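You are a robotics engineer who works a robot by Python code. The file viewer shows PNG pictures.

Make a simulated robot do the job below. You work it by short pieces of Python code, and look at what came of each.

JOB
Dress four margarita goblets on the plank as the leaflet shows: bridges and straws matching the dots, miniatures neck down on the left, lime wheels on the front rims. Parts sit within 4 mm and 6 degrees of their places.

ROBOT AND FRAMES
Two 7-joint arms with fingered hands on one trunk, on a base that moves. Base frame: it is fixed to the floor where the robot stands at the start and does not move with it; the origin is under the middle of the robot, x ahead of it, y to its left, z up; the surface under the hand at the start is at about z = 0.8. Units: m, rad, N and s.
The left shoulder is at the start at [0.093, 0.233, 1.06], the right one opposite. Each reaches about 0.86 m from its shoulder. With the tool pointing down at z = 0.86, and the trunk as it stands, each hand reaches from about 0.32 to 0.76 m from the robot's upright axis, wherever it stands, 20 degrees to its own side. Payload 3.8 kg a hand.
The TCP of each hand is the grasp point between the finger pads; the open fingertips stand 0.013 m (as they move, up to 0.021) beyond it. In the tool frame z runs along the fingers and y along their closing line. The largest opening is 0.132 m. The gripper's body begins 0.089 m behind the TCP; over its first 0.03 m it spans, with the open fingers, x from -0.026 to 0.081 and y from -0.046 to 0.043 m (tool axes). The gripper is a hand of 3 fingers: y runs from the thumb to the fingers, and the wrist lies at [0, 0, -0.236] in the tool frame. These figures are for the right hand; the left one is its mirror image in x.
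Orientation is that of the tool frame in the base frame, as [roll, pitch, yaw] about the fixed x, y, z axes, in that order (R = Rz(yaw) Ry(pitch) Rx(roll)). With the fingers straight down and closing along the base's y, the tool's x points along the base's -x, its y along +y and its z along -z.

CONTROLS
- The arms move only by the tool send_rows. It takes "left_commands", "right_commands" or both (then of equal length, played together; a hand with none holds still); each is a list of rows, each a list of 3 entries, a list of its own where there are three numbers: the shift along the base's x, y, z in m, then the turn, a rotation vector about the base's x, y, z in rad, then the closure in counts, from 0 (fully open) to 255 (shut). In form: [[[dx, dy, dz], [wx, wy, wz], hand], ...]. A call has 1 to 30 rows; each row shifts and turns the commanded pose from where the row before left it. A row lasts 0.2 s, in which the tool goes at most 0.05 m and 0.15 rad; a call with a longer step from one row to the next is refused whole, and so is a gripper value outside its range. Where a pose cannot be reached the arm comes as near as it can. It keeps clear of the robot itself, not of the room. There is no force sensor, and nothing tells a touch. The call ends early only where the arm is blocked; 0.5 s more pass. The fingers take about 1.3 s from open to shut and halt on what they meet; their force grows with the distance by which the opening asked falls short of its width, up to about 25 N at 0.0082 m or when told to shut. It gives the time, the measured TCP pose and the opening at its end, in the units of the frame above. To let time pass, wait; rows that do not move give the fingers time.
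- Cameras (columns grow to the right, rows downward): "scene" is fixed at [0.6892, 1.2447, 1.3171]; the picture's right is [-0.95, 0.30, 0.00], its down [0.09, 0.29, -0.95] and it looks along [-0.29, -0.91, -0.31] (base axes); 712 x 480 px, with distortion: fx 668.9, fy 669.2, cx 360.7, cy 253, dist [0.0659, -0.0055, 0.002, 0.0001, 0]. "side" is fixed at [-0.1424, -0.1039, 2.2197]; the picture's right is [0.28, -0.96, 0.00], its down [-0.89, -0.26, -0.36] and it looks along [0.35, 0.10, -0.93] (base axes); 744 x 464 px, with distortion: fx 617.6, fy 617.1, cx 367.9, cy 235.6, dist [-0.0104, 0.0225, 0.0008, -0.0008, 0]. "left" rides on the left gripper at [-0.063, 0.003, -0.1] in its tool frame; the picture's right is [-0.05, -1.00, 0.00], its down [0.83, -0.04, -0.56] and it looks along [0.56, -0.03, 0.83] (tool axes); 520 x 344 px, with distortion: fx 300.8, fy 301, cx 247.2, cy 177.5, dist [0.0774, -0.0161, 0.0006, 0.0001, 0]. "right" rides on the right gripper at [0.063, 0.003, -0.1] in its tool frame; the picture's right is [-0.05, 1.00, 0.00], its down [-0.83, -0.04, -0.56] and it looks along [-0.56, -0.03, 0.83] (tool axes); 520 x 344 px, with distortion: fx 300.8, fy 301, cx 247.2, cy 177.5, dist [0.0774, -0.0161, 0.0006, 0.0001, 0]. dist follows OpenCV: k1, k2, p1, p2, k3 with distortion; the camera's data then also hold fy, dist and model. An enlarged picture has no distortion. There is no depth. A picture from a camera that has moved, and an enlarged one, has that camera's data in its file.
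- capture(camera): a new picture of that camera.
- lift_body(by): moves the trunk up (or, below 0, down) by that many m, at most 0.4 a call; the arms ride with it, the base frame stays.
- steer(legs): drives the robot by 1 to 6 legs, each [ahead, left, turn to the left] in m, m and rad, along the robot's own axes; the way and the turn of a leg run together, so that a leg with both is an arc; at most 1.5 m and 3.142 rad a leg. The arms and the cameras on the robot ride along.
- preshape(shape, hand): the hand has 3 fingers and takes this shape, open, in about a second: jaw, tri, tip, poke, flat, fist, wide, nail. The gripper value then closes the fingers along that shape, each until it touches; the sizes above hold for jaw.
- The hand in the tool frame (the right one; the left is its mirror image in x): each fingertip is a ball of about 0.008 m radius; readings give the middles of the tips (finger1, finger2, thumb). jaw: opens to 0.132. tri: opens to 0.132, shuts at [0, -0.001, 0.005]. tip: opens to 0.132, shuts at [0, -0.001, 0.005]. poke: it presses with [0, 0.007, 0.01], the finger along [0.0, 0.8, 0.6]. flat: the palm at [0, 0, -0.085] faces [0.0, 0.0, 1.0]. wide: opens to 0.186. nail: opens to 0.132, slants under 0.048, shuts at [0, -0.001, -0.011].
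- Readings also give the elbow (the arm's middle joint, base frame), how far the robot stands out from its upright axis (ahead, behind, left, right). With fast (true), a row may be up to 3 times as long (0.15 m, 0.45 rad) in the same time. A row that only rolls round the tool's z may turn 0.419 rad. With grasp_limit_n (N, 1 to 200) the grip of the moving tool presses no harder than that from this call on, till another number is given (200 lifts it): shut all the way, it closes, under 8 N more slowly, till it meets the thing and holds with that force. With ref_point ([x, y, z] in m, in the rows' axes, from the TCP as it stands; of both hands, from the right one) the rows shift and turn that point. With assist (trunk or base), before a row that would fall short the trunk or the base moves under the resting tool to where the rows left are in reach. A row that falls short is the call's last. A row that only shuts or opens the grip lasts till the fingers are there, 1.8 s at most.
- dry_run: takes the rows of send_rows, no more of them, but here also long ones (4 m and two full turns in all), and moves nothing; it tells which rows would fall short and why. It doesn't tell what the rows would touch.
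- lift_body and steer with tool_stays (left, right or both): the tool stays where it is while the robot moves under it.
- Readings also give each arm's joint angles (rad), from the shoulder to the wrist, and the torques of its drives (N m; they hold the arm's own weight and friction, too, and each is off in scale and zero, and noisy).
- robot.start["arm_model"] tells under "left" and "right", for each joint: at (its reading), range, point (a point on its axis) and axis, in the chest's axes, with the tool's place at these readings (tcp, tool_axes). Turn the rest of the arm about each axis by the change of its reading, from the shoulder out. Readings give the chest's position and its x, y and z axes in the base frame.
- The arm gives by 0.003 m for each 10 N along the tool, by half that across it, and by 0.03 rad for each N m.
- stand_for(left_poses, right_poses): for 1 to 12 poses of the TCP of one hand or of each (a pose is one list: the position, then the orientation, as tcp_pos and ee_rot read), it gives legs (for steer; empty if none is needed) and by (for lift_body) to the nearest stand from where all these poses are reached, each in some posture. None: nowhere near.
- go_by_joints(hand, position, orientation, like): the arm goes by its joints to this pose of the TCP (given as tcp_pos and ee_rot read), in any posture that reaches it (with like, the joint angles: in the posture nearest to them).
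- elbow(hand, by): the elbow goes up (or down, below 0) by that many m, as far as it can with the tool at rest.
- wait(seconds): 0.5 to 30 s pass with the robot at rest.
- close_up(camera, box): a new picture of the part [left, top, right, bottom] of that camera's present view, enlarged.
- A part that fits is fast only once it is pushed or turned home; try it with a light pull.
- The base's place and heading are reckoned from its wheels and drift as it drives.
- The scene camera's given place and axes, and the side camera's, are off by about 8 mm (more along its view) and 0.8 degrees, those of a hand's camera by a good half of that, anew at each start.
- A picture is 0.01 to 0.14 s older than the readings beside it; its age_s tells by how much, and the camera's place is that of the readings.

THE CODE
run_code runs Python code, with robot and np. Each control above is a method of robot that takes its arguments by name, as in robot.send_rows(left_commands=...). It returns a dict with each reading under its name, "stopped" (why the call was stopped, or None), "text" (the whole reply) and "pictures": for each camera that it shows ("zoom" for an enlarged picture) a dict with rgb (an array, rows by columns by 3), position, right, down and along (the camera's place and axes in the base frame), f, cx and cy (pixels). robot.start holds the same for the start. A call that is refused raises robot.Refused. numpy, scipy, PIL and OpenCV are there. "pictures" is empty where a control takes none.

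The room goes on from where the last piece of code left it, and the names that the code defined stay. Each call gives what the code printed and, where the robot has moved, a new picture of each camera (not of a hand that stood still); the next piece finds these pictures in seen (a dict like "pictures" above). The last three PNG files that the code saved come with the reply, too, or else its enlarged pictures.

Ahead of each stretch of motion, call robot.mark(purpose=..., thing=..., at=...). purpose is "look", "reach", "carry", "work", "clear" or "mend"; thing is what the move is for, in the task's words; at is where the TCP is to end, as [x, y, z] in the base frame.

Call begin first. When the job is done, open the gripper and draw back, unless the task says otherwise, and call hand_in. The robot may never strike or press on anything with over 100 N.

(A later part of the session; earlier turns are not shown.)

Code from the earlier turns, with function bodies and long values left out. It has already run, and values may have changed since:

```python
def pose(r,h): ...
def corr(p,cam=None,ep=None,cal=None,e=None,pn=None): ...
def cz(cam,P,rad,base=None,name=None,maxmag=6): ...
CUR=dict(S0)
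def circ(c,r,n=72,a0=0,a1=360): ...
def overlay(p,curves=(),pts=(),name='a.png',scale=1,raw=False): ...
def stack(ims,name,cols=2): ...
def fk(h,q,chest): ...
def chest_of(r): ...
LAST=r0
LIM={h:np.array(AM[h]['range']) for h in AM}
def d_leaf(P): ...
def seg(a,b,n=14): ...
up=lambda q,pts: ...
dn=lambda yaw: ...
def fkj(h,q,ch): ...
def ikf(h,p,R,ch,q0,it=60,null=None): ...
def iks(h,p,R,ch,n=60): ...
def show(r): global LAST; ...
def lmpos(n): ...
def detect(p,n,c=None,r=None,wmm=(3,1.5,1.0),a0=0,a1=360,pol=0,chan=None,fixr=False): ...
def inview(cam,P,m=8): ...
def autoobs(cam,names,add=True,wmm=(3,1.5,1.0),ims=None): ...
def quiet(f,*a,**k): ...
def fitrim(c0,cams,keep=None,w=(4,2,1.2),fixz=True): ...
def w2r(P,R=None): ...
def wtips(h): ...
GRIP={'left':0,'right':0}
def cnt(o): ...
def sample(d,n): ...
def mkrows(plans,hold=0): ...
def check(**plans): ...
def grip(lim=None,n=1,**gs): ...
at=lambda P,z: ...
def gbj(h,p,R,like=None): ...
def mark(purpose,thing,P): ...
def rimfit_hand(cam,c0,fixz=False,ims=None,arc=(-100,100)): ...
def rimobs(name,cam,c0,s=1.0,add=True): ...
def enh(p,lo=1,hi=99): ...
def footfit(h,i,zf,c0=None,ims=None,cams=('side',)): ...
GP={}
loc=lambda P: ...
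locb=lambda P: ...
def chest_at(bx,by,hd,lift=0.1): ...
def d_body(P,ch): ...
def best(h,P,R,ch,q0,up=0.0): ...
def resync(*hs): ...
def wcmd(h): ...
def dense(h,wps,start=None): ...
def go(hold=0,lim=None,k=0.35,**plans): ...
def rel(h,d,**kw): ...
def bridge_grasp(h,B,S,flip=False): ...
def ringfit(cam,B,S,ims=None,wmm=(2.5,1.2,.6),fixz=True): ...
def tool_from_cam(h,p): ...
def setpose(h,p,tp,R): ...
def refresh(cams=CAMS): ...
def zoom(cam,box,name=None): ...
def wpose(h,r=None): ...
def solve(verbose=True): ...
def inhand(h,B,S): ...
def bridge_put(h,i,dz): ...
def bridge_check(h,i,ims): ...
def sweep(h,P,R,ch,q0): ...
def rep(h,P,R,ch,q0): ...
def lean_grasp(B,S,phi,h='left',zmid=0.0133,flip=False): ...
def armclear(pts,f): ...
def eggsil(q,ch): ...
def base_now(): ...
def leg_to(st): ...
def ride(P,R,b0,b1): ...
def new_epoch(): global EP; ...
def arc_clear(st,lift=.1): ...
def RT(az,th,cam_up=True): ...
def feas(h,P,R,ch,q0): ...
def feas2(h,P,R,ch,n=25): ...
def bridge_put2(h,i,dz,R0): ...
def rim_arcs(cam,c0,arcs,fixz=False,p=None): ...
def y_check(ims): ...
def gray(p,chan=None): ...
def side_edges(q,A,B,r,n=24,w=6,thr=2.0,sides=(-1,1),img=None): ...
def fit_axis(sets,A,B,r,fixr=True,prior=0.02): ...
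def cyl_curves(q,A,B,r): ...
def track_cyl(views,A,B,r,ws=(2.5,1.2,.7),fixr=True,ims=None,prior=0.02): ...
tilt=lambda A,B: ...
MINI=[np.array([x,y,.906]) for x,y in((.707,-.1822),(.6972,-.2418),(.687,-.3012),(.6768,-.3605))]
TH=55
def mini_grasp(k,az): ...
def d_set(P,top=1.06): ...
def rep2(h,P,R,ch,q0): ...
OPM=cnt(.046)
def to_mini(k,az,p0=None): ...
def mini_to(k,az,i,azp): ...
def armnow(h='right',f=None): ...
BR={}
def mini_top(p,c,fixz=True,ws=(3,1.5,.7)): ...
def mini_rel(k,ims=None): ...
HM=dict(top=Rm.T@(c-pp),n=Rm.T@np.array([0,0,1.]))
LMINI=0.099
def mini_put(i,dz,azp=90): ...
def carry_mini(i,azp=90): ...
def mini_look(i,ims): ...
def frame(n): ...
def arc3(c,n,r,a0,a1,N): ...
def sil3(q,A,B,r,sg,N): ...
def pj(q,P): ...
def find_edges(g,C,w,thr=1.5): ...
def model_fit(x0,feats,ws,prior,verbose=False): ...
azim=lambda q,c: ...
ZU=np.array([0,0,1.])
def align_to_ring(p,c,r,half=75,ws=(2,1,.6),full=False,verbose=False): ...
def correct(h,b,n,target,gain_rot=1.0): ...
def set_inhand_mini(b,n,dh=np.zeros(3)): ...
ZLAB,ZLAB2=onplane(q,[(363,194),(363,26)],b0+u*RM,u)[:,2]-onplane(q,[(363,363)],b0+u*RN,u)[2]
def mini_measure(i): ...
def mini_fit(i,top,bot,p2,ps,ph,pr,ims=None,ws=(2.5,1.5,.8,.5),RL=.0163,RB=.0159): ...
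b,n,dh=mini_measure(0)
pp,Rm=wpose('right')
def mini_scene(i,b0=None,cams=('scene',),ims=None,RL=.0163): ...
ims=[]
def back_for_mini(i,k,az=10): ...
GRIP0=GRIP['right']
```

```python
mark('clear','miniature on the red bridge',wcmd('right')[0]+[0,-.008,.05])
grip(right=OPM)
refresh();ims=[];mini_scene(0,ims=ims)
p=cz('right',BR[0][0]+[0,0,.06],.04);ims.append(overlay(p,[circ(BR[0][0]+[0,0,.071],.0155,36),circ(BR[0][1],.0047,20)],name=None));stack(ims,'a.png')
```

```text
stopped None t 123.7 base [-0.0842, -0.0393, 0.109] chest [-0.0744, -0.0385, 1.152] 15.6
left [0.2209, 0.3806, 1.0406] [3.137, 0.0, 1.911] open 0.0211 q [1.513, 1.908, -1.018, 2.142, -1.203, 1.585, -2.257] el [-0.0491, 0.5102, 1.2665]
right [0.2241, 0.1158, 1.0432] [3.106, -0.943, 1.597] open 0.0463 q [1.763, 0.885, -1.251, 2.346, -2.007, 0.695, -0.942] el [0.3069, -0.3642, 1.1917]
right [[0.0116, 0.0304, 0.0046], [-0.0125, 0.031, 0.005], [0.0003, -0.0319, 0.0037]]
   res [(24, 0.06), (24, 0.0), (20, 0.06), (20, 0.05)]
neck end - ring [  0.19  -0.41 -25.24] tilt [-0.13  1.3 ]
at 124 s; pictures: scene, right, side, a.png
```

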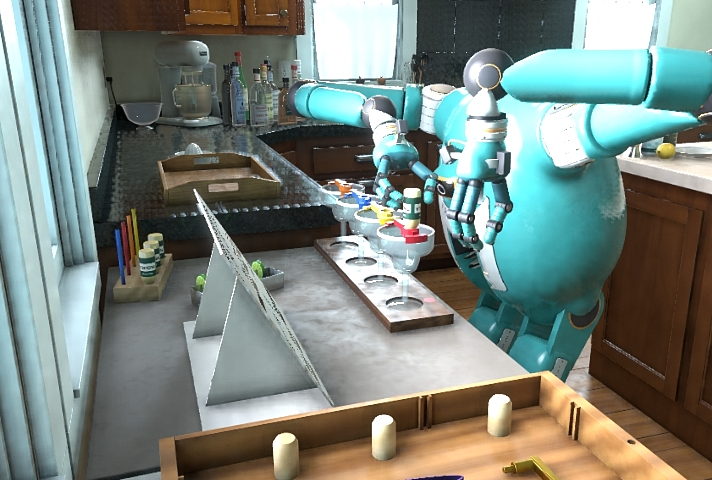

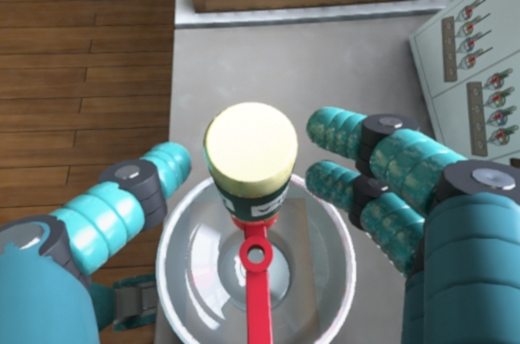

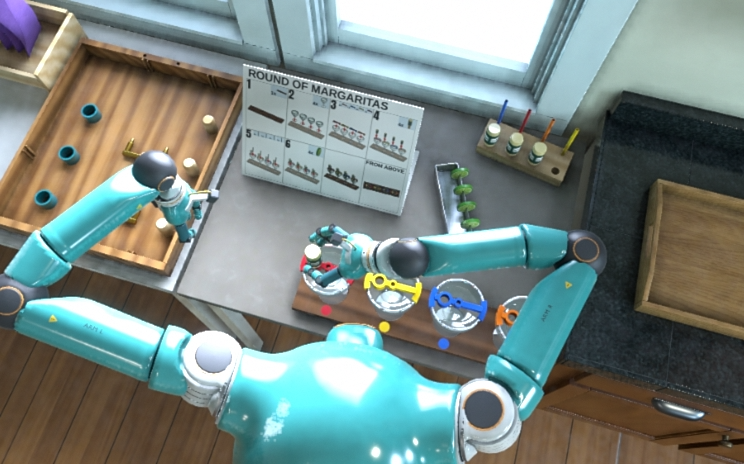

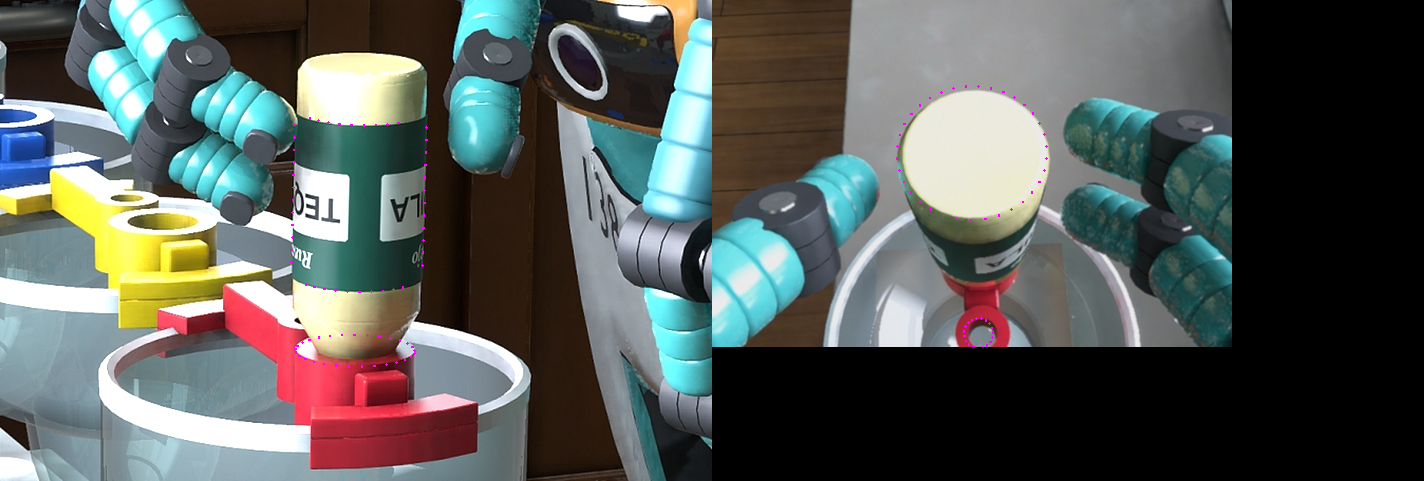

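```python
mark('reach','second miniature',mini_grasp(2,10)[0])
go(right=back_for_mini(0,2))
refresh();ims=[];c,mid=mini_rel(2,ims);print(c,MINI[2]);stack(ims,'a.png')
```

```text
stopped None t 128.4 base [-0.0842, -0.0393, 0.109] chest [-0.0764, -0.0389, 1.1554] 15.1
left [0.2209, 0.3806, 1.0406] [3.137, 0.0, 1.911] open 0.0211 q [1.506, 1.901, -1.025, 2.14, -1.208, 1.581, -2.257] el [-0.0487, 0.512, 1.2653]
right [0.6494, -0.3095, 0.9086] [3.137, -0.962, 0.179] open 0.0463 q [1.288, 1.264, -1.246, 1.541, -2.489, 0.552, -0.473] el [0.2206, -0.5, 1.133]
  err right [-0.9 -1.3 -1.3] [-0.13 -0.14  0.23] n 22
mini-mid mm [28.6  6.8  0.7] 0.17
[ 0.6859 -0.3     0.906 ] [ 0.6866 -0.3005  0.906 ]
at 128 s; pictures: scene, right, side, a.png
```

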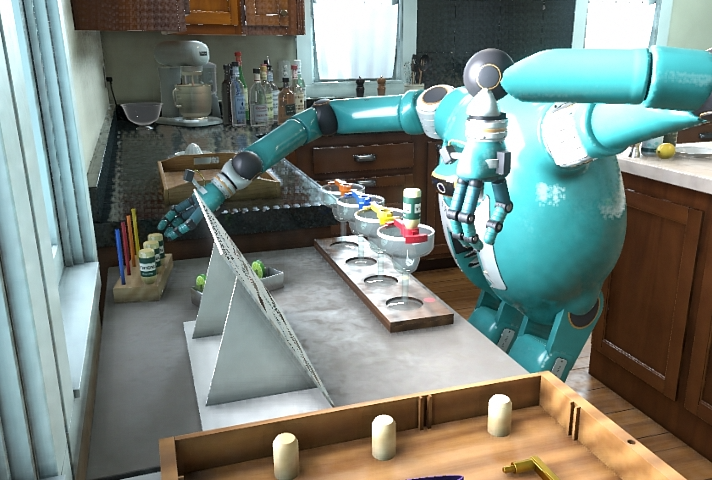

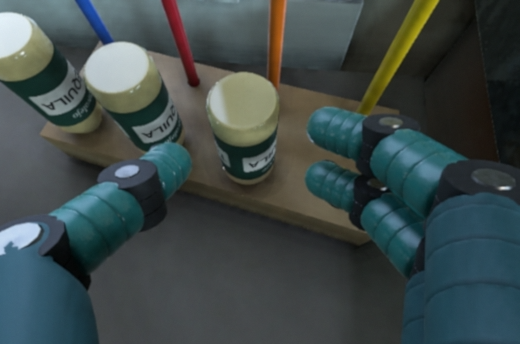

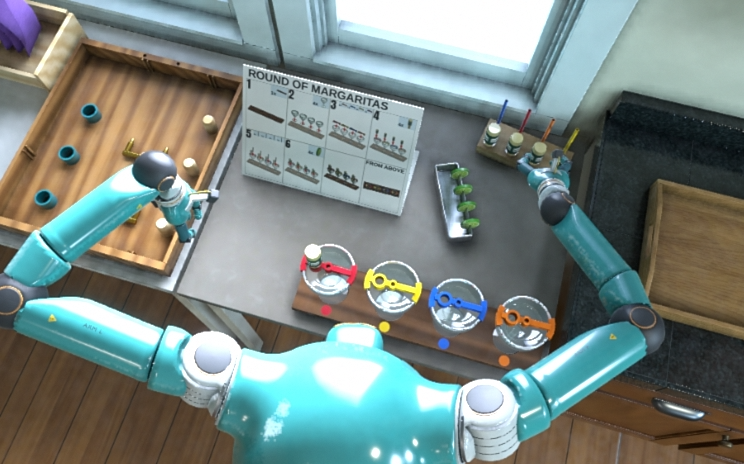

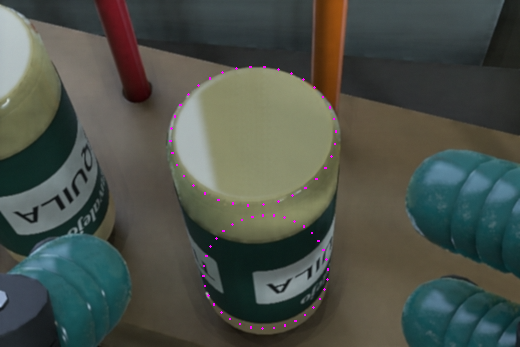

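```python
MINI[2]=c.copy()
KEEP=globals().get('KEEP',{});KEEP['rack2']=dict(CUR['right'])
HM0=dict(HM)
P,R=mini_grasp(2,10)
go(right=[dict(p=P,R=R,v=.014)])
refresh();ims=[];c,mid=mini_rel(2,ims)
if np.linalg.norm((c-mid)[:2])<.003:
    grip(lim=9,right=255)
    refresh();c,mid=mini_rel(2,ims);pp,Rm=wpose('right');HM=dict(top=Rm.T@(c-pp),n=Rm.T@ZU);print(HM,HM0)
stack(ims,'a.png')
```

```text
stopped None t 129.7 base [-0.0842, -0.0393, 0.109] chest [-0.0753, -0.0385, 1.154] 15.3
left [0.2208, 0.3806, 1.0407] [3.137, 0.0, 1.911] open 0.0211 q [1.508, 1.904, -1.023, 2.142, -1.206, 1.583, -2.257] el [-0.0487, 0.512, 1.2653]
right [0.6774, -0.3009, 0.889] [3.139, -0.962, 0.179] open 0.0463 q [1.332, 1.169, -1.306, 1.382, -2.463, 0.489, -0.506] el [0.2383, -0.4746, 1.1203]
  err right [-0.4  2.  -0.9] [-0.06 -0.13  0.33] n 4
mini-mid mm [ 1.  -0.4 19.4] 0.19
stopped None t 131.0 base [-0.0842, -0.0393, 0.109] chest [-0.0753, -0.0385, 1.154] 15.3
left [0.2209, 0.3806, 1.0405] [3.137, 0.0, 1.911] open 0.0211 q [1.508, 1.904, -1.023, 2.142, -1.206, 1.583, -2.257] el [-0.0516, 0.5082, 1.2625]
right [0.6776, -0.301, 0.8887] [3.137, -0.962, 0.179] open 0.0285 q [1.332, 1.168, -1.306, 1.381, -2.463, 0.489, -0.506] el [0.2383, -0.4746, 1.1203]
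right [[0.0129, 0.0206, 0.0052], [-0.0127, 0.0229, 0.0046], [-0.0009, -0.0225, 0.0046]]
mini-mid mm [ 0.5  0.6 19.8] 0.17
{'top': array([ 0.0166, -0.0005, -0.0058]), 'n': array([ 0.821 ,  0.0029, -0.5709])} {'top': array([ 0.0138,  0.0012, -0.0074]), 'n': array([ 0.8081,  0.0217, -0.5886])}
at 131 s; pictures: scene, right, side, a.png
```

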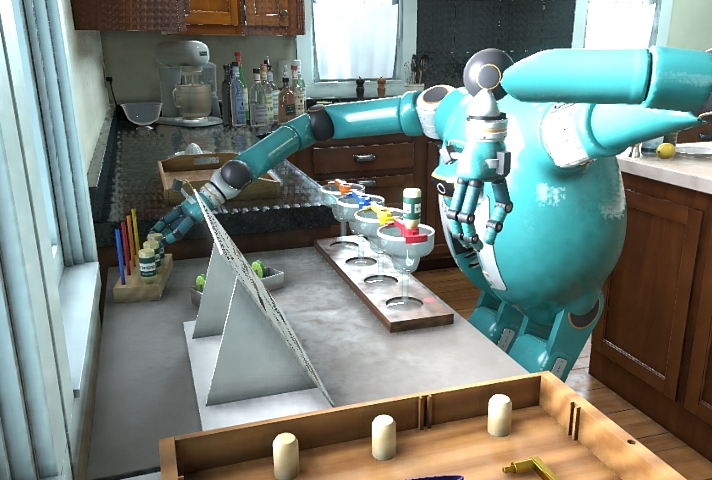

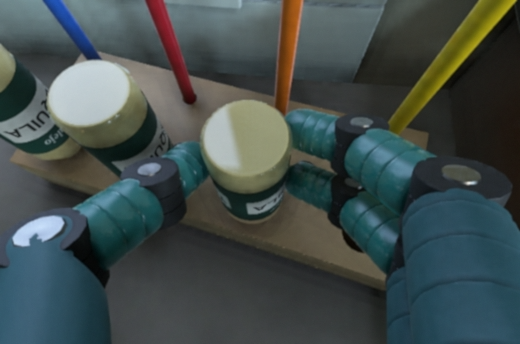

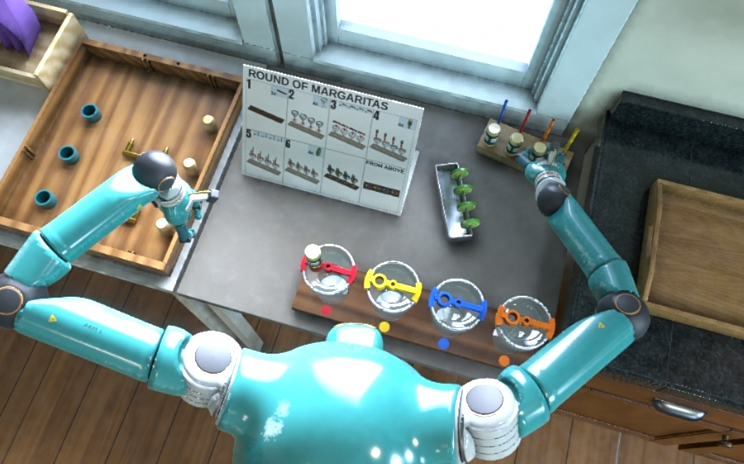

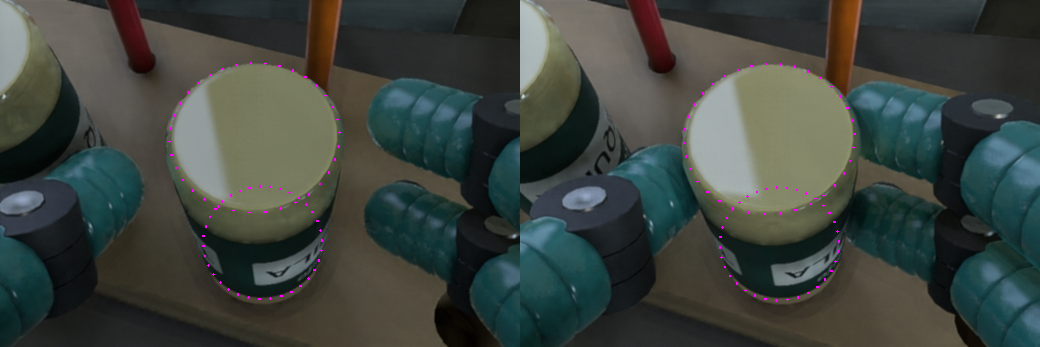

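```python
def carry_mini2(i,azp=90,dz=.013):
    T,R=mini_put(i,dz,azp);p0=wcmd('right')[0]+[0,0,.045]
    w=[dict(p=p0,v=.014,b=.008),dict(p=p0+[-.07,0,.07],b=.05),dict(p=[.40,(T[1]+p0[1])/2+(.08 if i==0 else .03 if i==1 else -.01),T[2]+.012],R=RT(azp-35,TH),b=.08)]
    return w+[dict(p=T+[0,0,.012],R=R,b=.010),dict(p=T,v=.01)]
HM['n']=(HM['n']+HM0['n'])/2;HM['n']/=np.linalg.norm(HM['n'])
w=carry_mini2(1)
if check(right=w):
    mark('carry','second miniature to the yellow bridge',mini_put(1,-.026)[0])
    go(right=w)
    b,n,dh=mini_measure(1)
```

```text
21 rows: every row is in reach
stopped stopped in row 21 (right hand): the arm was blocked; the commanded pose is now the measured one t 137.0 base [-0.0842, -0.0392, 0.109] chest [-0.075, -0.0381, 1.1536] 15.5
left [0.2205, 0.3804, 1.0419] [3.137, 0.0, 1.911] open 0.0211 q [1.525, 1.906, -1.035, 2.143, -1.204, 1.585, -2.257] el [-0.0489, 0.5095, 1.2634]
right [0.2248, -0.0271, 1.0935] [3.085, -0.951, 1.623] open 0.0278 q [1.038, 0.852, -0.19, 2.508, -1.527, 1.374, -1.445] el [0.2368, -0.4382, 1.0249]
time_s: 137.0
left_tcp_pos: [0.2205, 0.3804, 1.0419]
left_ee_rot: [3.137, 0.0, 1.911]
left_opening: 0.0211
left_shape: jaw
left_fingertips: [[-0.0122, 0.0185, 0.0048], [0.0117, 0.0184, 0.0049], [-0.0001, -0.0189, 0.0044]]
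left_joint angles: [1.525, 1.906, -1.035, 2.143, -1.204, 1.585, -2.257]
left_joint torques: [7.55, 3.95, 4.82, -1.02, 0.12, -0.13, 0.01]
left_elbow: [-0.0489, 0.5095, 1.2634]
right_tcp_pos: [0.2248, -0.0271, 1.0935]
right_ee_rot: [3.085, -0.951, 1.623]
right_opening: 0.0278
right_shape: jaw
right_fingertips: [[0.0121, 0.0198, 0.005], [-0.0114, 0.0209, 0.0051], [0.0005, -0.021
  err right [0.4 1.2 8.1] [-0.02 -1.18  0.54] n 21
ring seen by hand cam off by [0.4 0.2]
   res [(16, 0.11), (16, 0.05), (16, 0.15), (16, 0.08), (20, 0.07), (29, 0.06), (20, 0.05), (14, 0.18), (24, 0.12)]
neck-ring mm [ 2.86 -0.7  21.54] tilt deg [-1.57 -0.16]
at 137 s; pictures: scene, right, side, a.png
```

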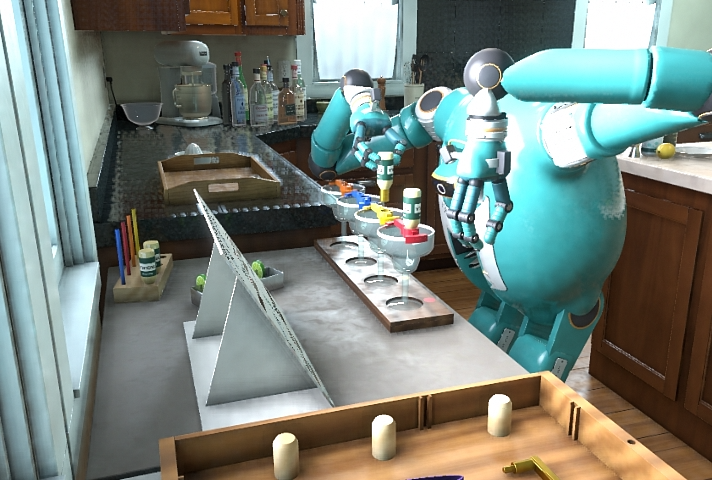

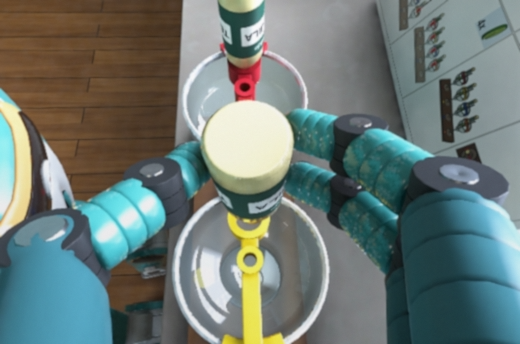

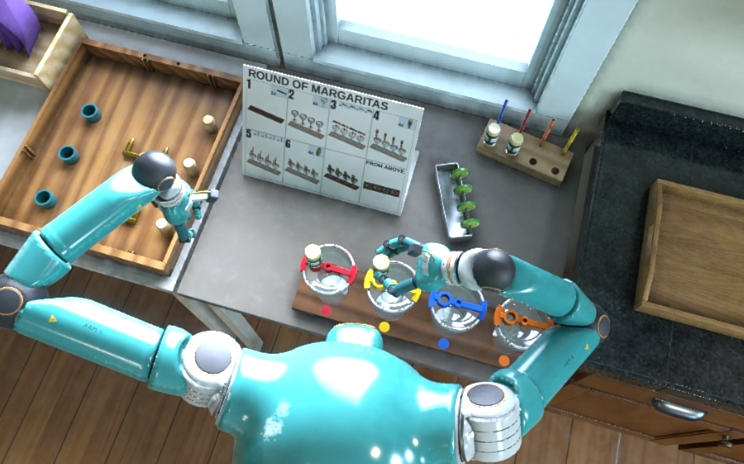

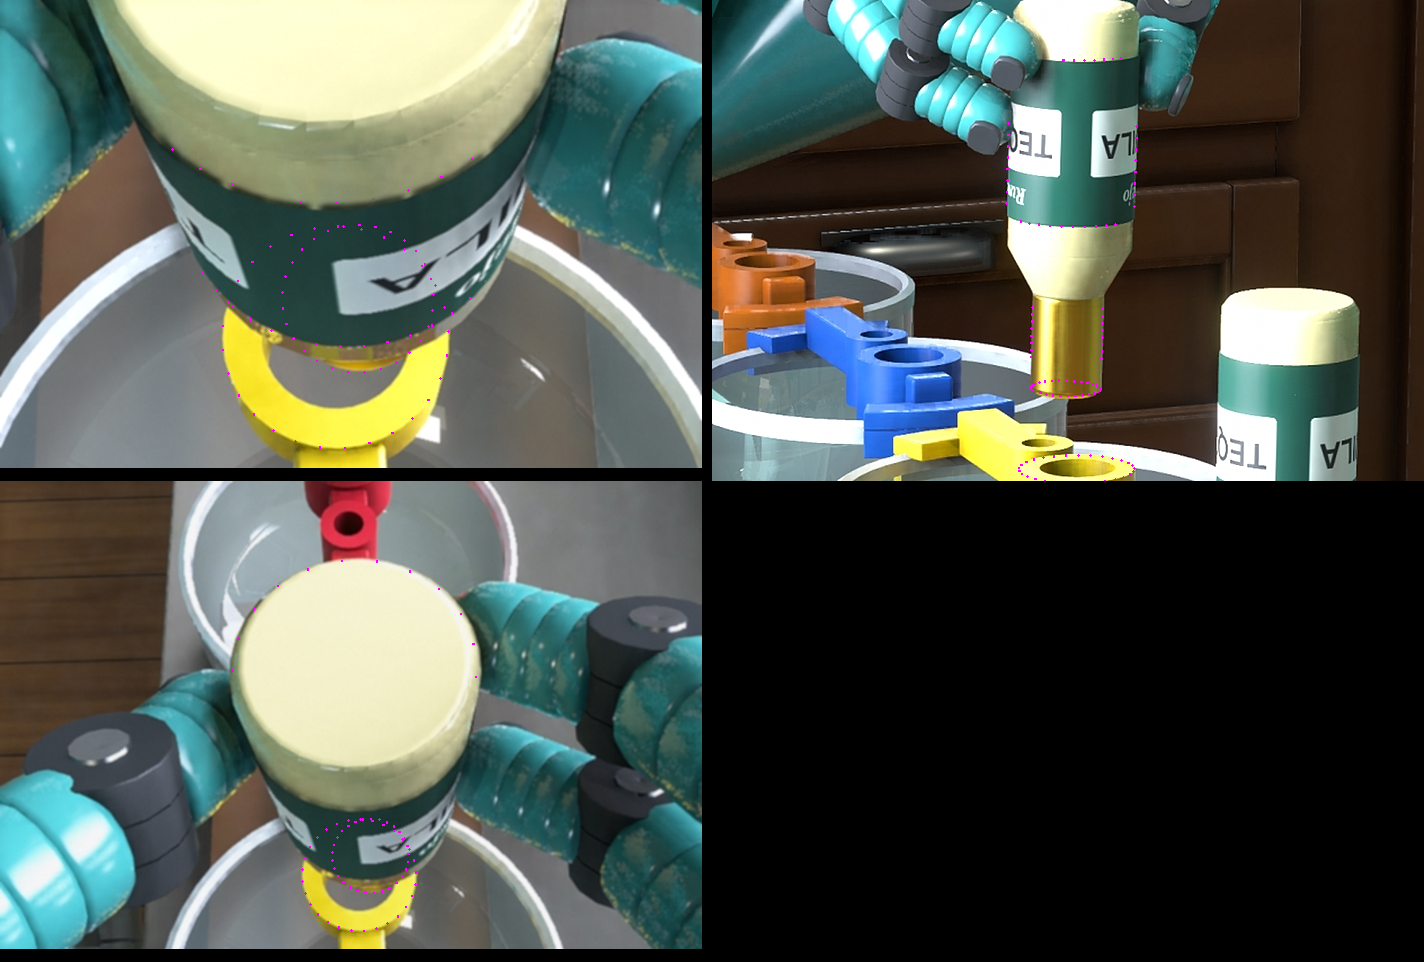

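```python
print(LAST['text'][:3000])
refresh();ims=[]
for cam,rad in(('side',.10),('scene',.12)):
    p=cz(cam,GP[3]+[0,0,-.03],rad,maxmag=8)
    ims.append(overlay(p,[circ(GP[3],.0555,50),circ(BR[3][0],.015,20),circ(BR[3][1],.0047,10),circ(at(GP[3],.8255),.036,40)],name=None))
stack(ims,'a.png')
```

```text
time_s: 137.0
left_tcp_pos: [0.2205, 0.3804, 1.0419]
left_ee_rot: [3.137, 0.0, 1.911]
left_opening: 0.0211
left_shape: jaw
left_fingertips: [[-0.0122, 0.0185, 0.0048], [0.0117, 0.0184, 0.0049], [-0.0001, -0.0189, 0.0044]]
left_joint angles: [1.525, 1.906, -1.035, 2.143, -1.204, 1.585, -2.257]
left_joint torques: [7.55, 3.95, 4.82, -1.02, 0.12, -0.13, 0.01]
left_elbow: [-0.0489, 0.5095, 1.2634]
right_tcp_pos: [0.2248, -0.0271, 1.0935]
right_ee_rot: [3.085, -0.951, 1.623]
right_opening: 0.0278
right_shape: jaw
right_fingertips: [[0.0121, 0.0198, 0.005], [-0.0114, 0.0209, 0.0051], [0.0005, -0.0217, 0.0024]]
right_joint angles: [1.038, 0.852, -0.19, 2.508, -1.527, 1.374, -1.445]
right_joint torques: [9.7, 4.85, 3.56, -1.01, -0.21, -0.88, -0.04]
right_elbow: [0.2368, -0.4382, 1.0249]
right joints allow a turn about the tool's z of: [4.363, -1.571]
trunk travel left (down, up): [-0.449, 0.033]
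robot x, y, heading: [-0.0842, -0.0392, 0.109]
stands out: [0.412, 0.28, 0.618, 0.507]
chest position: [-0.075, -0.0381, 1.1536]
chest axes: [[0.9579, 0.1069, -0.2664], [-0.1109, 0.9938, 0.0], [0.2647, 0.0296, 0.9639]]
stopped in row 21 (right hand): the arm was blocked; the commanded pose is now the measured one
at 137 s; pictures: a.png
```

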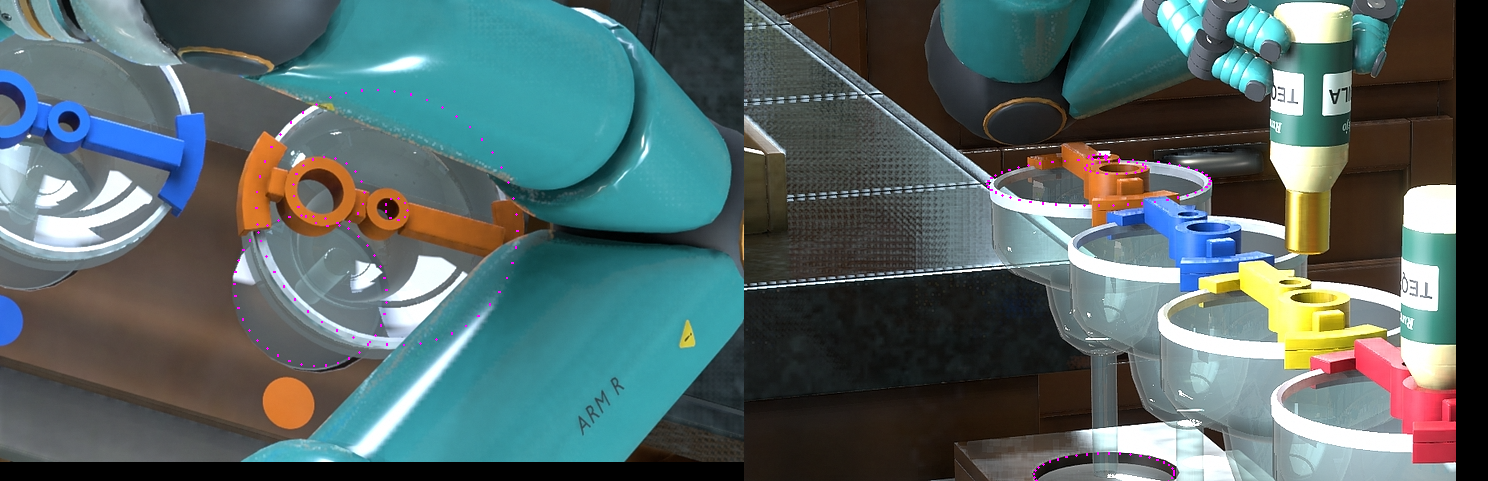

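```python
ims=[]
for cam in('side','scene'):
    try: print(cam,ringfit(cam,BR[3][0],BR[3][1],ims), BR[3])
    except Exception as e: print(cam,'ERR',e)
stack(ims,'a.png')
print([(j['range']) for j in (robot.start['arm_model']['right']['joints'] if isinstance(robot.start['arm_model']['right'],dict) and 'joints' in robot.start['arm_model']['right'] else [])])
print(robot.dry_run(right_commands=[[[0,0,.01],[0,0,0],255]])['text'])
```

```text
   side [ 0.2269 -0.3011  0.9903] r 9.79 e 0.04 57
   side [ 0.2282 -0.3321  0.9903] r 4.48 e 0.36 21
   spacing 30.96
side (array([ 0.2269, -0.3011,  0.9903]), array([ 0.2282, -0.3321,  0.9903]), {'position': array([-0.1424, -0.1039,  2.2197]), 'right': array([ 0.2788, -0.9604,  0.    ]), 'down': array([-0.8949, -0.2598, -0.3627]), 'along': array([ 0.3484,  0.1011, -0.9319]), 'f': 3694.7, 'cx': -539.3, 'cy': -265.9, 'age_s': 0.036, 'rgb': array([[[ 66,  72,  79],
        [ 24,  29,  34],
        [ 12,  16,  20],
        ...,
        [ 28,  35,  37],
        [ 32,  40,  41],
        [ 29,  36,  37]],

       [[ 66,  72,  78],
        [ 29,  34,  39],
        [ 14,  18,  21],
        ...,
        [ 24,  32,  34],
        [ 31,  38,  39],
        [ 27,  34,  35]],

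       [[ 64,  70,  75],
        [ 40,  46,  50],
        [ 22,  27,  29],
        ...,
        [ 27,  34,  36],
        [ 31,  38,  39],
        [ 28,  34,  34]],

       ...,

       [[ 78,  66,  56],
        [ 80,  68,  59],
        [ 79,  67,  58],
        ...,
        [ 59, 165, 175],
        [ 60, 167, 176],
        [ 59, 166, 176]],

       [[ 74,  63,  56],
        [ 79,  68,  60],
        [ 79,  68,  59],
        ...,
        [ 61, 167, 176],
        [ 60, 167, 177],
        [ 59, 166, 176]],

       [[ 47,  39,  34],
        [ 76,  65,  58],
        [ 79,  69,  60],
        ...,
        [ 59, 165, 174],
        [ 60, 167, 177],
        [ 60, 167, 178]]], shape=(462, 744, 3), dtype=uint8), 'cam': 'side', 'ep': 4}) (array([ 0.2276, -0.3048,  0.9903]), array([ 0.2282, -0.3338,  0.9903]))
   scene [ 0.2262 -0.3038  0.9903] r 9.87 e 0.05 58
   scene [ 0.2269 -0.3327  0.9903] r 4.76 e 0.05 60
   spacing 28.98
scene (array([ 0.2262, -0.3038,  0.9903]), array([ 0.2269, -0.3327,  0.9903]), {'position': array([0.6892, 1.2447, 1.3171]), 'right': array([-0.9528,  0.3036,  0.    ]), 'down': array([ 0.0938,  0.2945, -0.951 ]), 'along': array([-0.2887, -0.9061, -0.3091]), 'f': 4004.9, 'cx': 452.7, 'cy': 659.1, 'age_s': 0.017, 'rgb': array([[[ 30,  14,   4],
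        [ 32,  17,   7],
        [ 34,  18,   8],
        ...,
        [135, 144, 146],
        [130, 139, 141],
        [128, 137, 139]],

       [[ 33,  18,   8],
        [ 32,  17,   7],
        [ 35,  19,   9],
        ...,
        [ 54,  70,  73],
        [ 54,  71,  74],
        [ 53,  70,  73]],

       [[ 34,  20,  10],
        [ 33,  18,   9],
        [ 34,  19,  10],
        ...,
        [ 52,  79,  84],
        [ 50,  78,  85],
        [ 48,  77,  84]],

       ...,

       [[ 28,  32,  32],
        [ 28,  33,  33],
        [ 28,  32,  33],
        ...,
        [255, 254, 251],
        [255, 254, 252],
        [254, 254, 253]],

       [[ 29,  34,  33],
        [ 29,  34,  33],
        [ 31,  36,  36],
        ...,
        [255, 250, 246],
        [255, 254, 249],
        [255, 255, 254]],

       [[ 30,  35,  34],
        [ 31,  35,  35],
        [ 32,  36,  37],
        ...,
        [251, 229, 225],
        [255, 252, 244],
        [255, 255, 252]]], shape=(481, 712, 3), dtype=uint8), 'cam': 'scene', 'ep': 4}) (array([ 0.2276, -0.3048,  0.9903]), array([ 0.2282, -0.3338,  0.9903]))
[]
every row is in reach
right fingertips at the last pose, as now bent (base frame): [[0.245, -0.017, 1.111], [0.247, -0.031, 1.091], [0.203, -0.026, 1.101]]
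at 137 s; pictures: scene, side, a.png
```

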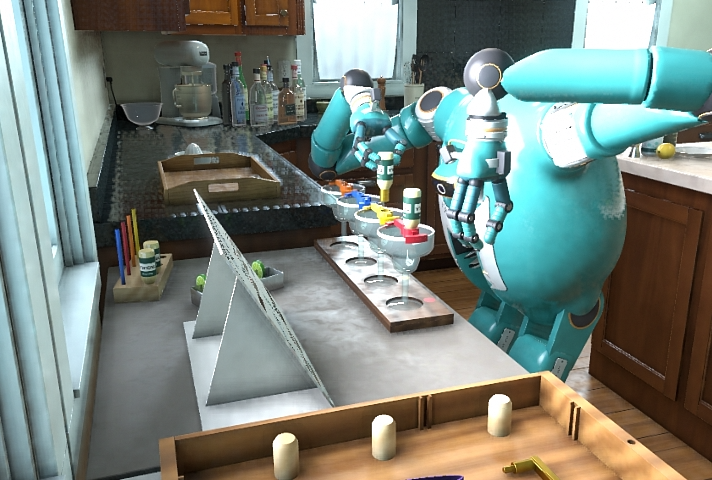

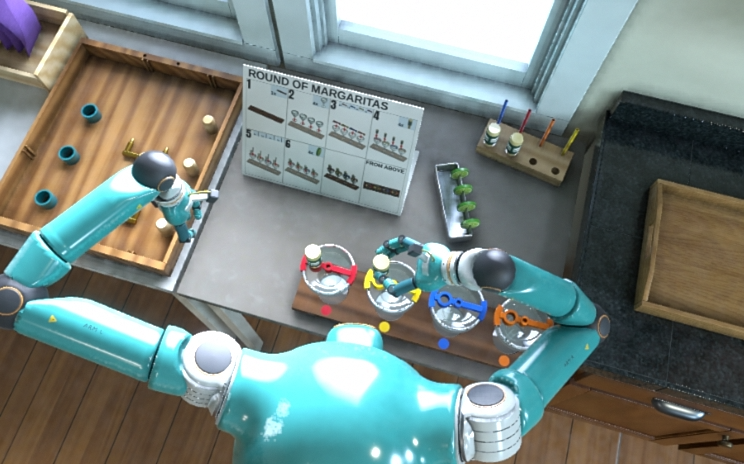

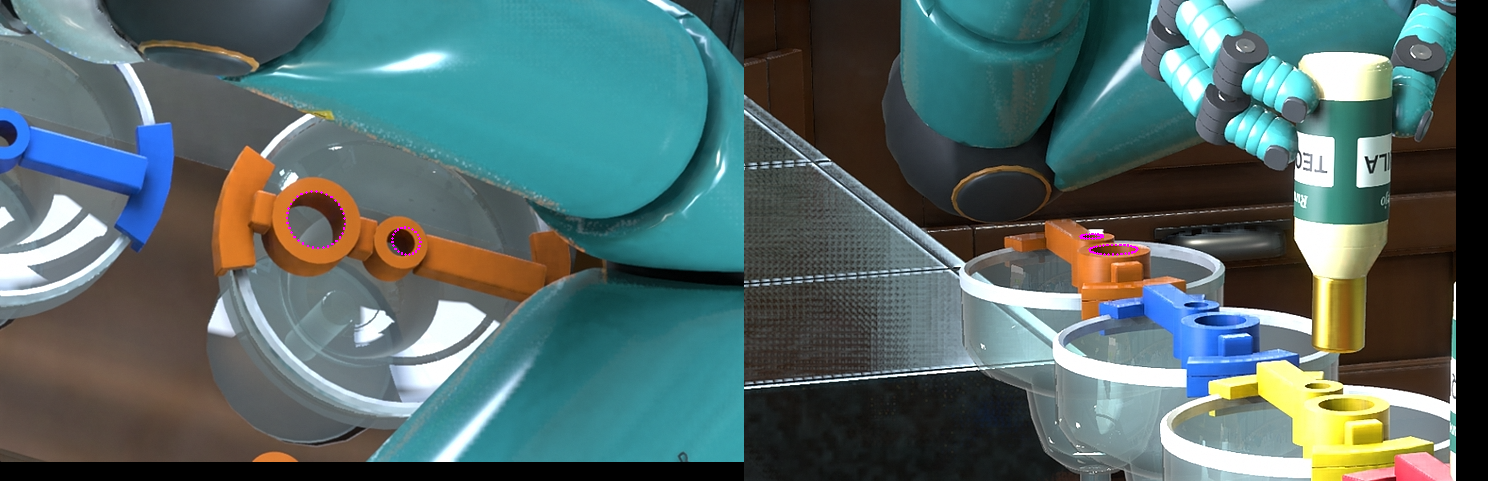

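```python
pr_,Rr_=pose(LAST,'right');ch=chest_of(LAST)
print(LIM['right'].T)
o=sweep('right',pr_,Rr_,ch,np.array(LAST['right_joint angles']))
for q,pts in sorted(o,key=lambda o:o[1][3][2])[::3]:
    print(q.round(2),pts[3].round(3),pts[5].round(3),round(float(armclear(pts,d_set)),3))
```

```text
[[-1.1519 -0.4014 -2.5656  0.0349 -2.8623 -2.0071 -3.002 ]
 [ 2.9671  2.5656  2.5656  2.5133  2.8623  2.0071  3.002 ]]
at 137 s; pictures: none, as the robot has not moved
```

```python
q_now=np.array(LAST['right_joint angles']);pf,Rf,pts,_=fk('right',q_now,ch);print(pf-pr_,pts.round(3))
o=sweep('right',pf,Rf,ch,q_now)
for q,pts in sorted(o,key=lambda o:o[1][3][2])[::2]:
    print(q.round(2),pts[3].round(3),pts[5].round(3),round(float(armclear(pts,d_set)),3))
```

```text
[ 0.0004 -0.0007 -0.0008] [[-0.037 -0.209  1.148]
 [-0.01  -0.272  1.153]
 [ 0.058 -0.326  1.11 ]
 [ 0.238 -0.437  1.025]
 [ 0.253 -0.366  1.094]
 [ 0.222 -0.22   1.23 ]
 [ 0.223 -0.175  1.198]]
[ 1.04  0.85 -0.19  2.51 -1.53  1.37 -1.44] [ 0.238 -0.437  1.025] [ 0.222 -0.22   1.23 ] 0.004
at 137 s; pictures: none, as the robot has not moved
```

```python
L0=LIM['right'].copy();LIM['right'][3,1]=2.9
o=sweep('right',pf,Rf,ch,q_now)
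for q,pts in sorted(o,key=lambda o:o[1][3][2])[::4]:
    print(q.round(2),pts[3].round(3),round(float(armclear(pts,d_set)),3))
LIM['right']=L0
print(base_now())
def scan(h,P,R,ch,zs=(1.05,1.1,1.15,1.2,1.25,1.3),q0=None):
    L0=LIM[h].copy();LIM[h][3,1]=2.9
    q0=np.array([1.6,.9,-1.1,2.3,-1.9,.8,-1.]) if q0 is None else q0
    o=sweep(h,P,R,ch,q0);LIM[h]=L0
    if not o: return 'none'
    z=np.array([x[1][3][2] for x in o]);s=''
    for zz in zs:
        j=np.argmin(abs(z-zz))
        if abs(z[j]-zz)<.015: s+=' z%.2f:q4=%.2f,m%.2f,c%.3f'%(zz,o[j][0][3],np.delete(np.minimum(o[j][0]-L0[:,0],L0[:,1]-o[j][0]),3).min(),armclear(o[j][1],d_set))
    return s
for bx in(-.084,-.12,-.15):
    c_=chest_at(bx,-.039,6.3)
    for i in(1,2,3):
        for dz in(.02,-.026):
            T,R=mini_put(i,dz);print(bx,i,dz,scan('right',T,R,c_))
    for k in(1,0):
        T,R=mini_grasp(k,10);print(bx,'mini',k,scan('right',T,R,c_,q0=np.array([1.33,1.17,-1.3,1.38,-2.46,.49,-.5])))
```

```text
[ 1.01  0.29  0.07  2.51 -1.67  1.98 -1.46] [ 0.233 -0.288  0.939] -0.05
[ 1.    0.49 -0.02  2.51 -1.61  1.76 -1.45] [ 0.239 -0.347  0.96 ] -0.05
[ 1.01  0.7  -0.11  2.51 -1.56  1.54 -1.44] [ 0.241 -0.402  0.994] -0.039
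[ 1.05  0.9  -0.22  2.51 -1.51  1.32 -1.45] [ 0.237 -0.447  1.037] 0.018
[ 1.12  1.09 -0.35  2.51 -1.46  1.11 -1.47] [ 0.228 -0.482  1.086] 0.066
[ 1.22  1.25 -0.51  2.52 -1.41  0.93 -1.49] [ 0.217 -0.503  1.135] 0.095
[ 1.36  1.37 -0.7   2.53 -1.36  0.77 -1.53] [ 0.206 -0.514  1.179] 0.116
[ 1.54  1.46 -0.91  2.53 -1.31  0.65 -1.58] [ 0.196 -0.517  1.214] 0.13
[ 1.73  1.51 -1.14  2.54 -1.26  0.55 -1.63] [ 0.187 -0.517  1.242] 0.137
[ 1.92  1.53 -1.37  2.55 -1.21  0.47 -1.68] [ 0.18  -0.514  1.267] 0.137
[ 2.11  1.54 -1.59  2.55 -1.15  0.4  -1.75] [ 0.173 -0.509  1.288] 0.137
[ 2.3   1.53 -1.81  2.54 -1.06  0.33 -1.85] [ 0.167 -0.503  1.309] 0.137
[ 2.46  1.51 -2.    2.54 -0.93  0.27 -1.98] [ 0.161 -0.496  1.328] 0.137
[ 2.58  1.48 -2.15  2.54 -0.76  0.23 -2.15] [ 0.156 -0.488  1.344] 0.137
[ 2.67  1.45 -2.26  2.53 -0.56  0.19 -2.35] [ 0.152 -0.481  1.357] 0.137
[ 2.73  1.42 -2.34  2.53 -0.34  0.17 -2.57] [ 0.148 -0.475  1.368] 0.137
[ 2.78  1.4  -2.4   2.53 -0.12  0.17 -2.78] [ 0.145 -0.469  1.377] 0.137
[ 2.82  1.37 -2.45  2.53  0.08  0.17 -2.98] [ 0.143 -0.464  1.384] 0.137
[-0.0833 -0.039   6.3678]
-0.084 1 0.02  z1.05:q4=2.49,m0.74,c0.032 z1.10:q4=2.50,m0.95,c0.073 z1.15:q4=2.50,m1.13,c0.100 z1.20:q4=2.51,m1.15,c0.122 z1.25:q4=2.53,m1.06,c0.136 z1.30:q4=2.53,m0.79,c0.136
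-0.084 1 -0.026  z1.05:q4=2.52,m0.92,c0.028 z1.10:q4=2.53,m1.11,c0.054 z1.15:q4=2.54,m1.24,c0.073 z1.20:q4=2.55,m1.13,c0.090 z1.25:q4=2.55,m1.08,c0.092 z1.30:q4=2.55,m0.63,c0.092
-0.084 2 0.02  z1.20:q4=2.45,m0.02,c0.136 z1.25:q4=2.48,m0.42,c0.136 z1.30:q4=2.46,m0.16,c0.136
-0.084 2 -0.026  z1.25:q4=2.50,m0.29,c0.092 z1.30:q4=2.48,m0.02,c0.092
-0.084 3 0.02  z1.10:q4=2.16,m0.02,c0.204 z1.15:q4=2.18,m0.13,c0.206 z1.20:q4=2.19,m0.14,c0.202 z1.25:q4=2.19,m0.02,c0.198
-0.084 3 -0.026  z1.10:q4=2.18,m0.02,c0.174 z1.15:q4=2.19,m0.10,c0.174 z1.20:q4=2.20,m0.02,c0.174
-0.084 mini 1  z1.05:q4=1.30,m0.34,c0.020 z1.10:q4=1.31,m0.37,c0.044 z1.15:q4=1.31,m0.33,c0.066 z1.20:q4=1.31,m0.13,c0.088
-0.084 mini 0  z1.05:q4=1.23,m0.27,c-0.010 z1.10:q4=1.23,m0.33,c0.020 z1.15:q4=1.23,m0.34,c0.049 z1.20:q4=1.23,m0.24,c0.080
-0.12 1 0.02  z1.05:q4=2.37,m0.77,c0.041 z1.10:q4=2.38,m0.96,c0.075 z1.15:q4=2.38,m1.13,c0.101 z1.20:q4=2.39,m1.17,c0.123 z1.25:q4=2.40,m1.09,c0.136 z1.30:q4=2.41,m0.79,c0.136
-0.12 1 -0.026  z1.05:q4=2.40,m0.91,c0.026 z1.10:q4=2.40,m1.09,c0.051 z1.15:q4=2.41,m1.24,c0.075 z1.20:q4=2.42,m1.16,c0.089 z1.25:q4=2.43,m1.04,c0.092 z1.30:q4=2.42,m0.61,c0.092
-0.12 2 0.02  z1.25:q4=2.34,m0.02,c0.136 z1.30:q4=2.31,m0.13,c0.136
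-0.12 2 -0.026  z1.05:q4=2.34,m0.77,c0.089 z1.10:q4=2.33,m0.75,c0.092 z1.15:q4=2.33,m0.65,c0.092 z1.20:q4=2.33,m0.49,c0.092 z1.25:q4=2.32,m0.26,c0.092
-0.12 3 0.02  z1.15:q4=2.06,m0.16,c0.206 z1.20:q4=2.08,m0.15,c0.206 z1.25:q4=2.09,m0.02,c0.206
-0.12 3 -0.026  z1.10:q4=2.07,m0.03,c0.174 z1.15:q4=2.08,m0.14,c0.174 z1.20:q4=2.09,m0.04,c0.174
-0.12 mini 1  z1.05:q4=1.07,m0.43,c0.006 z1.10:q4=1.08,m0.52,c0.029 z1.15:q4=1.08,m0.53,c0.056 z1.20:q4=1.07,m0.12,c0.084
-0.12 mini 0  z1.05:q4=0.97,m0.35,c-0.037 z1.10:q4=0.98,m0.49,c0.008 z1.15:q4=0.98,m0.55,c0.044 z1.20:q4=0.97,m0.09,c0.084
-0.15 1 0.02  z1.05:q4=2.27,m0.74,c0.037 z1.10:q4=2.27,m0.93,c0.072 z1.15:q4=2.28,m1.13,c0.103 z1.20:q4=2.29,m1.15,c0.123 z1.25:q4=2.30,m1.01,c0.136 z1.30:q4=2.30,m0.76,c0.136
-0.15 1 -0.026  z1.05:q4=2.29,m0.92,c0.031 z1.10:q4=2.30,m1.10,c0.055 z1.15:q4=2.31,m1.18,c0.073 z1.20:q4=2.32,m1.10,c0.090 z1.25:q4=2.32,m0.95,c0.092 z1.30:q4=2.32,m0.58,c0.092
-0.15 2 0.02  z1.05:q4=2.21,m0.62,c0.116 z1.10:q4=2.21,m0.80,c0.130 z1.15:q4=2.21,m0.72,c0.136 z1.20:q4=2.21,m0.58,c0.136 z1.25:q4=2.24,m0.37,c0.136
-0.15 2 -0.026  z1.05:q4=2.23,m0.77,c0.089 z1.10:q4=2.23,m0.71,c0.092 z1.15:q4=2.23,m0.61,c0.092 z1.20:q4=2.24,m0.42,c0.092 z1.25:q4=2.28,m0.23,c0.092
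-0.15 3 0.02  z1.20:q4=1.98,m0.16,c0.206 z1.25:q4=2.00,m0.02,c0.206
-0.15 3 -0.026  z1.20:q4=1.99,m0.04,c0.174
-0.15 mini 1  z1.05:q4=0.82,m0.53,c-0.024 z1.10:q4=0.83,m0.76,c0.011 z1.15:q4=0.83,m0.61,c0.045
-0.15 mini 0  z1.05:q4=0.68,m0.38,c-0.050 z1.10:q4=0.69,m0.73,c-0.012 z1.15:q4=0.68,m0.41,c0.040
at 137 s; pictures: none, as the robot has not moved
```

```python
def scan2(h,P,R,ch,q0=None,zr=(1.08,1.3)):
    L0=LIM[h].copy();LIM[h][3,1]=2.9;o=[]
    for q0_ in ([q0] if q0 is not None else [])+[[1.6,.9,-1.1,2.3,-1.9,.8,-1.],[1.3,1.4,-.6,2.3,-1.2,1.,-1.6],[1.3,1.7,-.6,2.1,-.7,1.5,-1.8]]:
        o+=sweep(h,P,R,ch,np.array(q0_))
    LIM[h]=L0
    if not o: return 'none'
    z=np.array([x[1][3][2] for x in o]);s=''
    for zz in(1.05,1.1,1.15,1.2,1.25):
        J=[j for j in range(len(o)) if abs(z[j]-zz)<.012]
        if not J: continue
        M=[np.minimum(o[j][0]-L0[:,0],L0[:,1]-o[j][0]) for j in J];jj=int(np.argmax([np.delete(m,3).min() for m in M]));m=M[jj].copy();m[3]=9
        s+=' | z%.2f q4=%.2f m%.2f(j%d) c%.2f'%(zz,o[J[jj]][0][3],m.min(),m.argmin()+1,armclear(o[J[jj]][1],d_set))
    return s
c_=chest_at(-.084,-.039,6.3)
for i,azs in((1,(100,108)),(2,(90,100,108)),(3,(70,80,90,100))):
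    for az in azs:
        T,R=mini_put(i,-.026,az);print(i,az,scan2('right',T,R,c_))
```

```text
1 100  | z1.05 q4=2.40 m0.93(j6) c0.03 | z1.10 q4=2.41 m1.12(j6) c0.06 | z1.15 q4=2.42 m1.08(j7) c0.07 | z1.20 q4=2.42 m0.99(j7) c0.09 | z1.25 q4=2.43 m0.83(j7) c0.09
1 108  | z1.05 q4=2.31 m0.87(j6) c0.03 | z1.10 q4=2.31 m0.93(j7) c0.05 | z1.15 q4=2.32 m0.83(j7) c0.08 | z1.20 q4=2.33 m0.71(j7) c0.09 | z1.25 q4=2.33 m0.51(j7) c0.10
2 90  | z1.25 q4=2.49 m0.34(j3) c0.09
2 100  | z1.05 q4=2.34 m0.72(j7) c0.09 | z1.10 q4=2.34 m0.63(j7) c0.09 | z1.15 q4=2.34 m0.51(j7) c0.09 | z1.20 q4=2.34 m0.36(j7) c0.09 | z1.25 q4=2.34 m0.16(j7) c0.09
2 108  | z1.05 q4=2.26 m0.61(j6) c0.08 | z1.10 q4=2.26 m0.53(j7) c0.09 | z1.15 q4=2.26 m0.38(j7) c0.10 | z1.20 q4=2.27 m0.23(j7) c0.10 | z1.25 q4=2.30 m0.06(j7) c0.10
3 70  | z1.25 q4=2.41 m0.05(j2) c0.18
3 80  | z1.15 q4=2.29 m0.04(j2) c0.17 | z1.20 q4=2.30 m0.11(j2) c0.17
3 90  | z1.10 q4=2.18 m0.03(j2) c0.17 | z1.15 q4=2.19 m0.14(j2) c0.17 | z1.20 q4=2.20 m0.06(j7) c0.17
3 100  | z1.10 q4=2.08 m0.02(j1) c0.17 | z1.15 q4=2.09 m0.10(j7) c0.17
at 137 s; pictures: none, as the robot has not moved
```

```python
mark('mend','elbow away from the orange goblet',wpose('right')[0])
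r=robot.elbow(hand='right',by=0.10);show(r);print(r['text'].split('\n')[-1]);print(armnow())
```

```text
stopped None t 137.9 base [-0.0842, -0.0393, 0.109] chest [-0.0749, -0.0382, 1.1535] 15.5
left [0.2206, 0.3803, 1.0418] [3.137, 0.0, 1.911] open 0.0211 q [1.527, 1.908, -1.033, 2.143, -1.203, 1.585, -2.257] el [-0.0489, 0.5095, 1.2634]
right [0.2249, -0.0271, 1.0937] [3.087, -0.948, 1.623] open 0.0272 q [1.084, 1.002, -0.283, 2.51, -1.487, 1.211, -1.454] el [0.2317, -0.468, 1.0618]
chest axes: [[0.9578, 0.1068, -0.2669], [-0.1108, 0.9938, 0.0], [0.2653, 0.0296, 0.9637]]
0.048
at 138 s; pictures: scene, side
```

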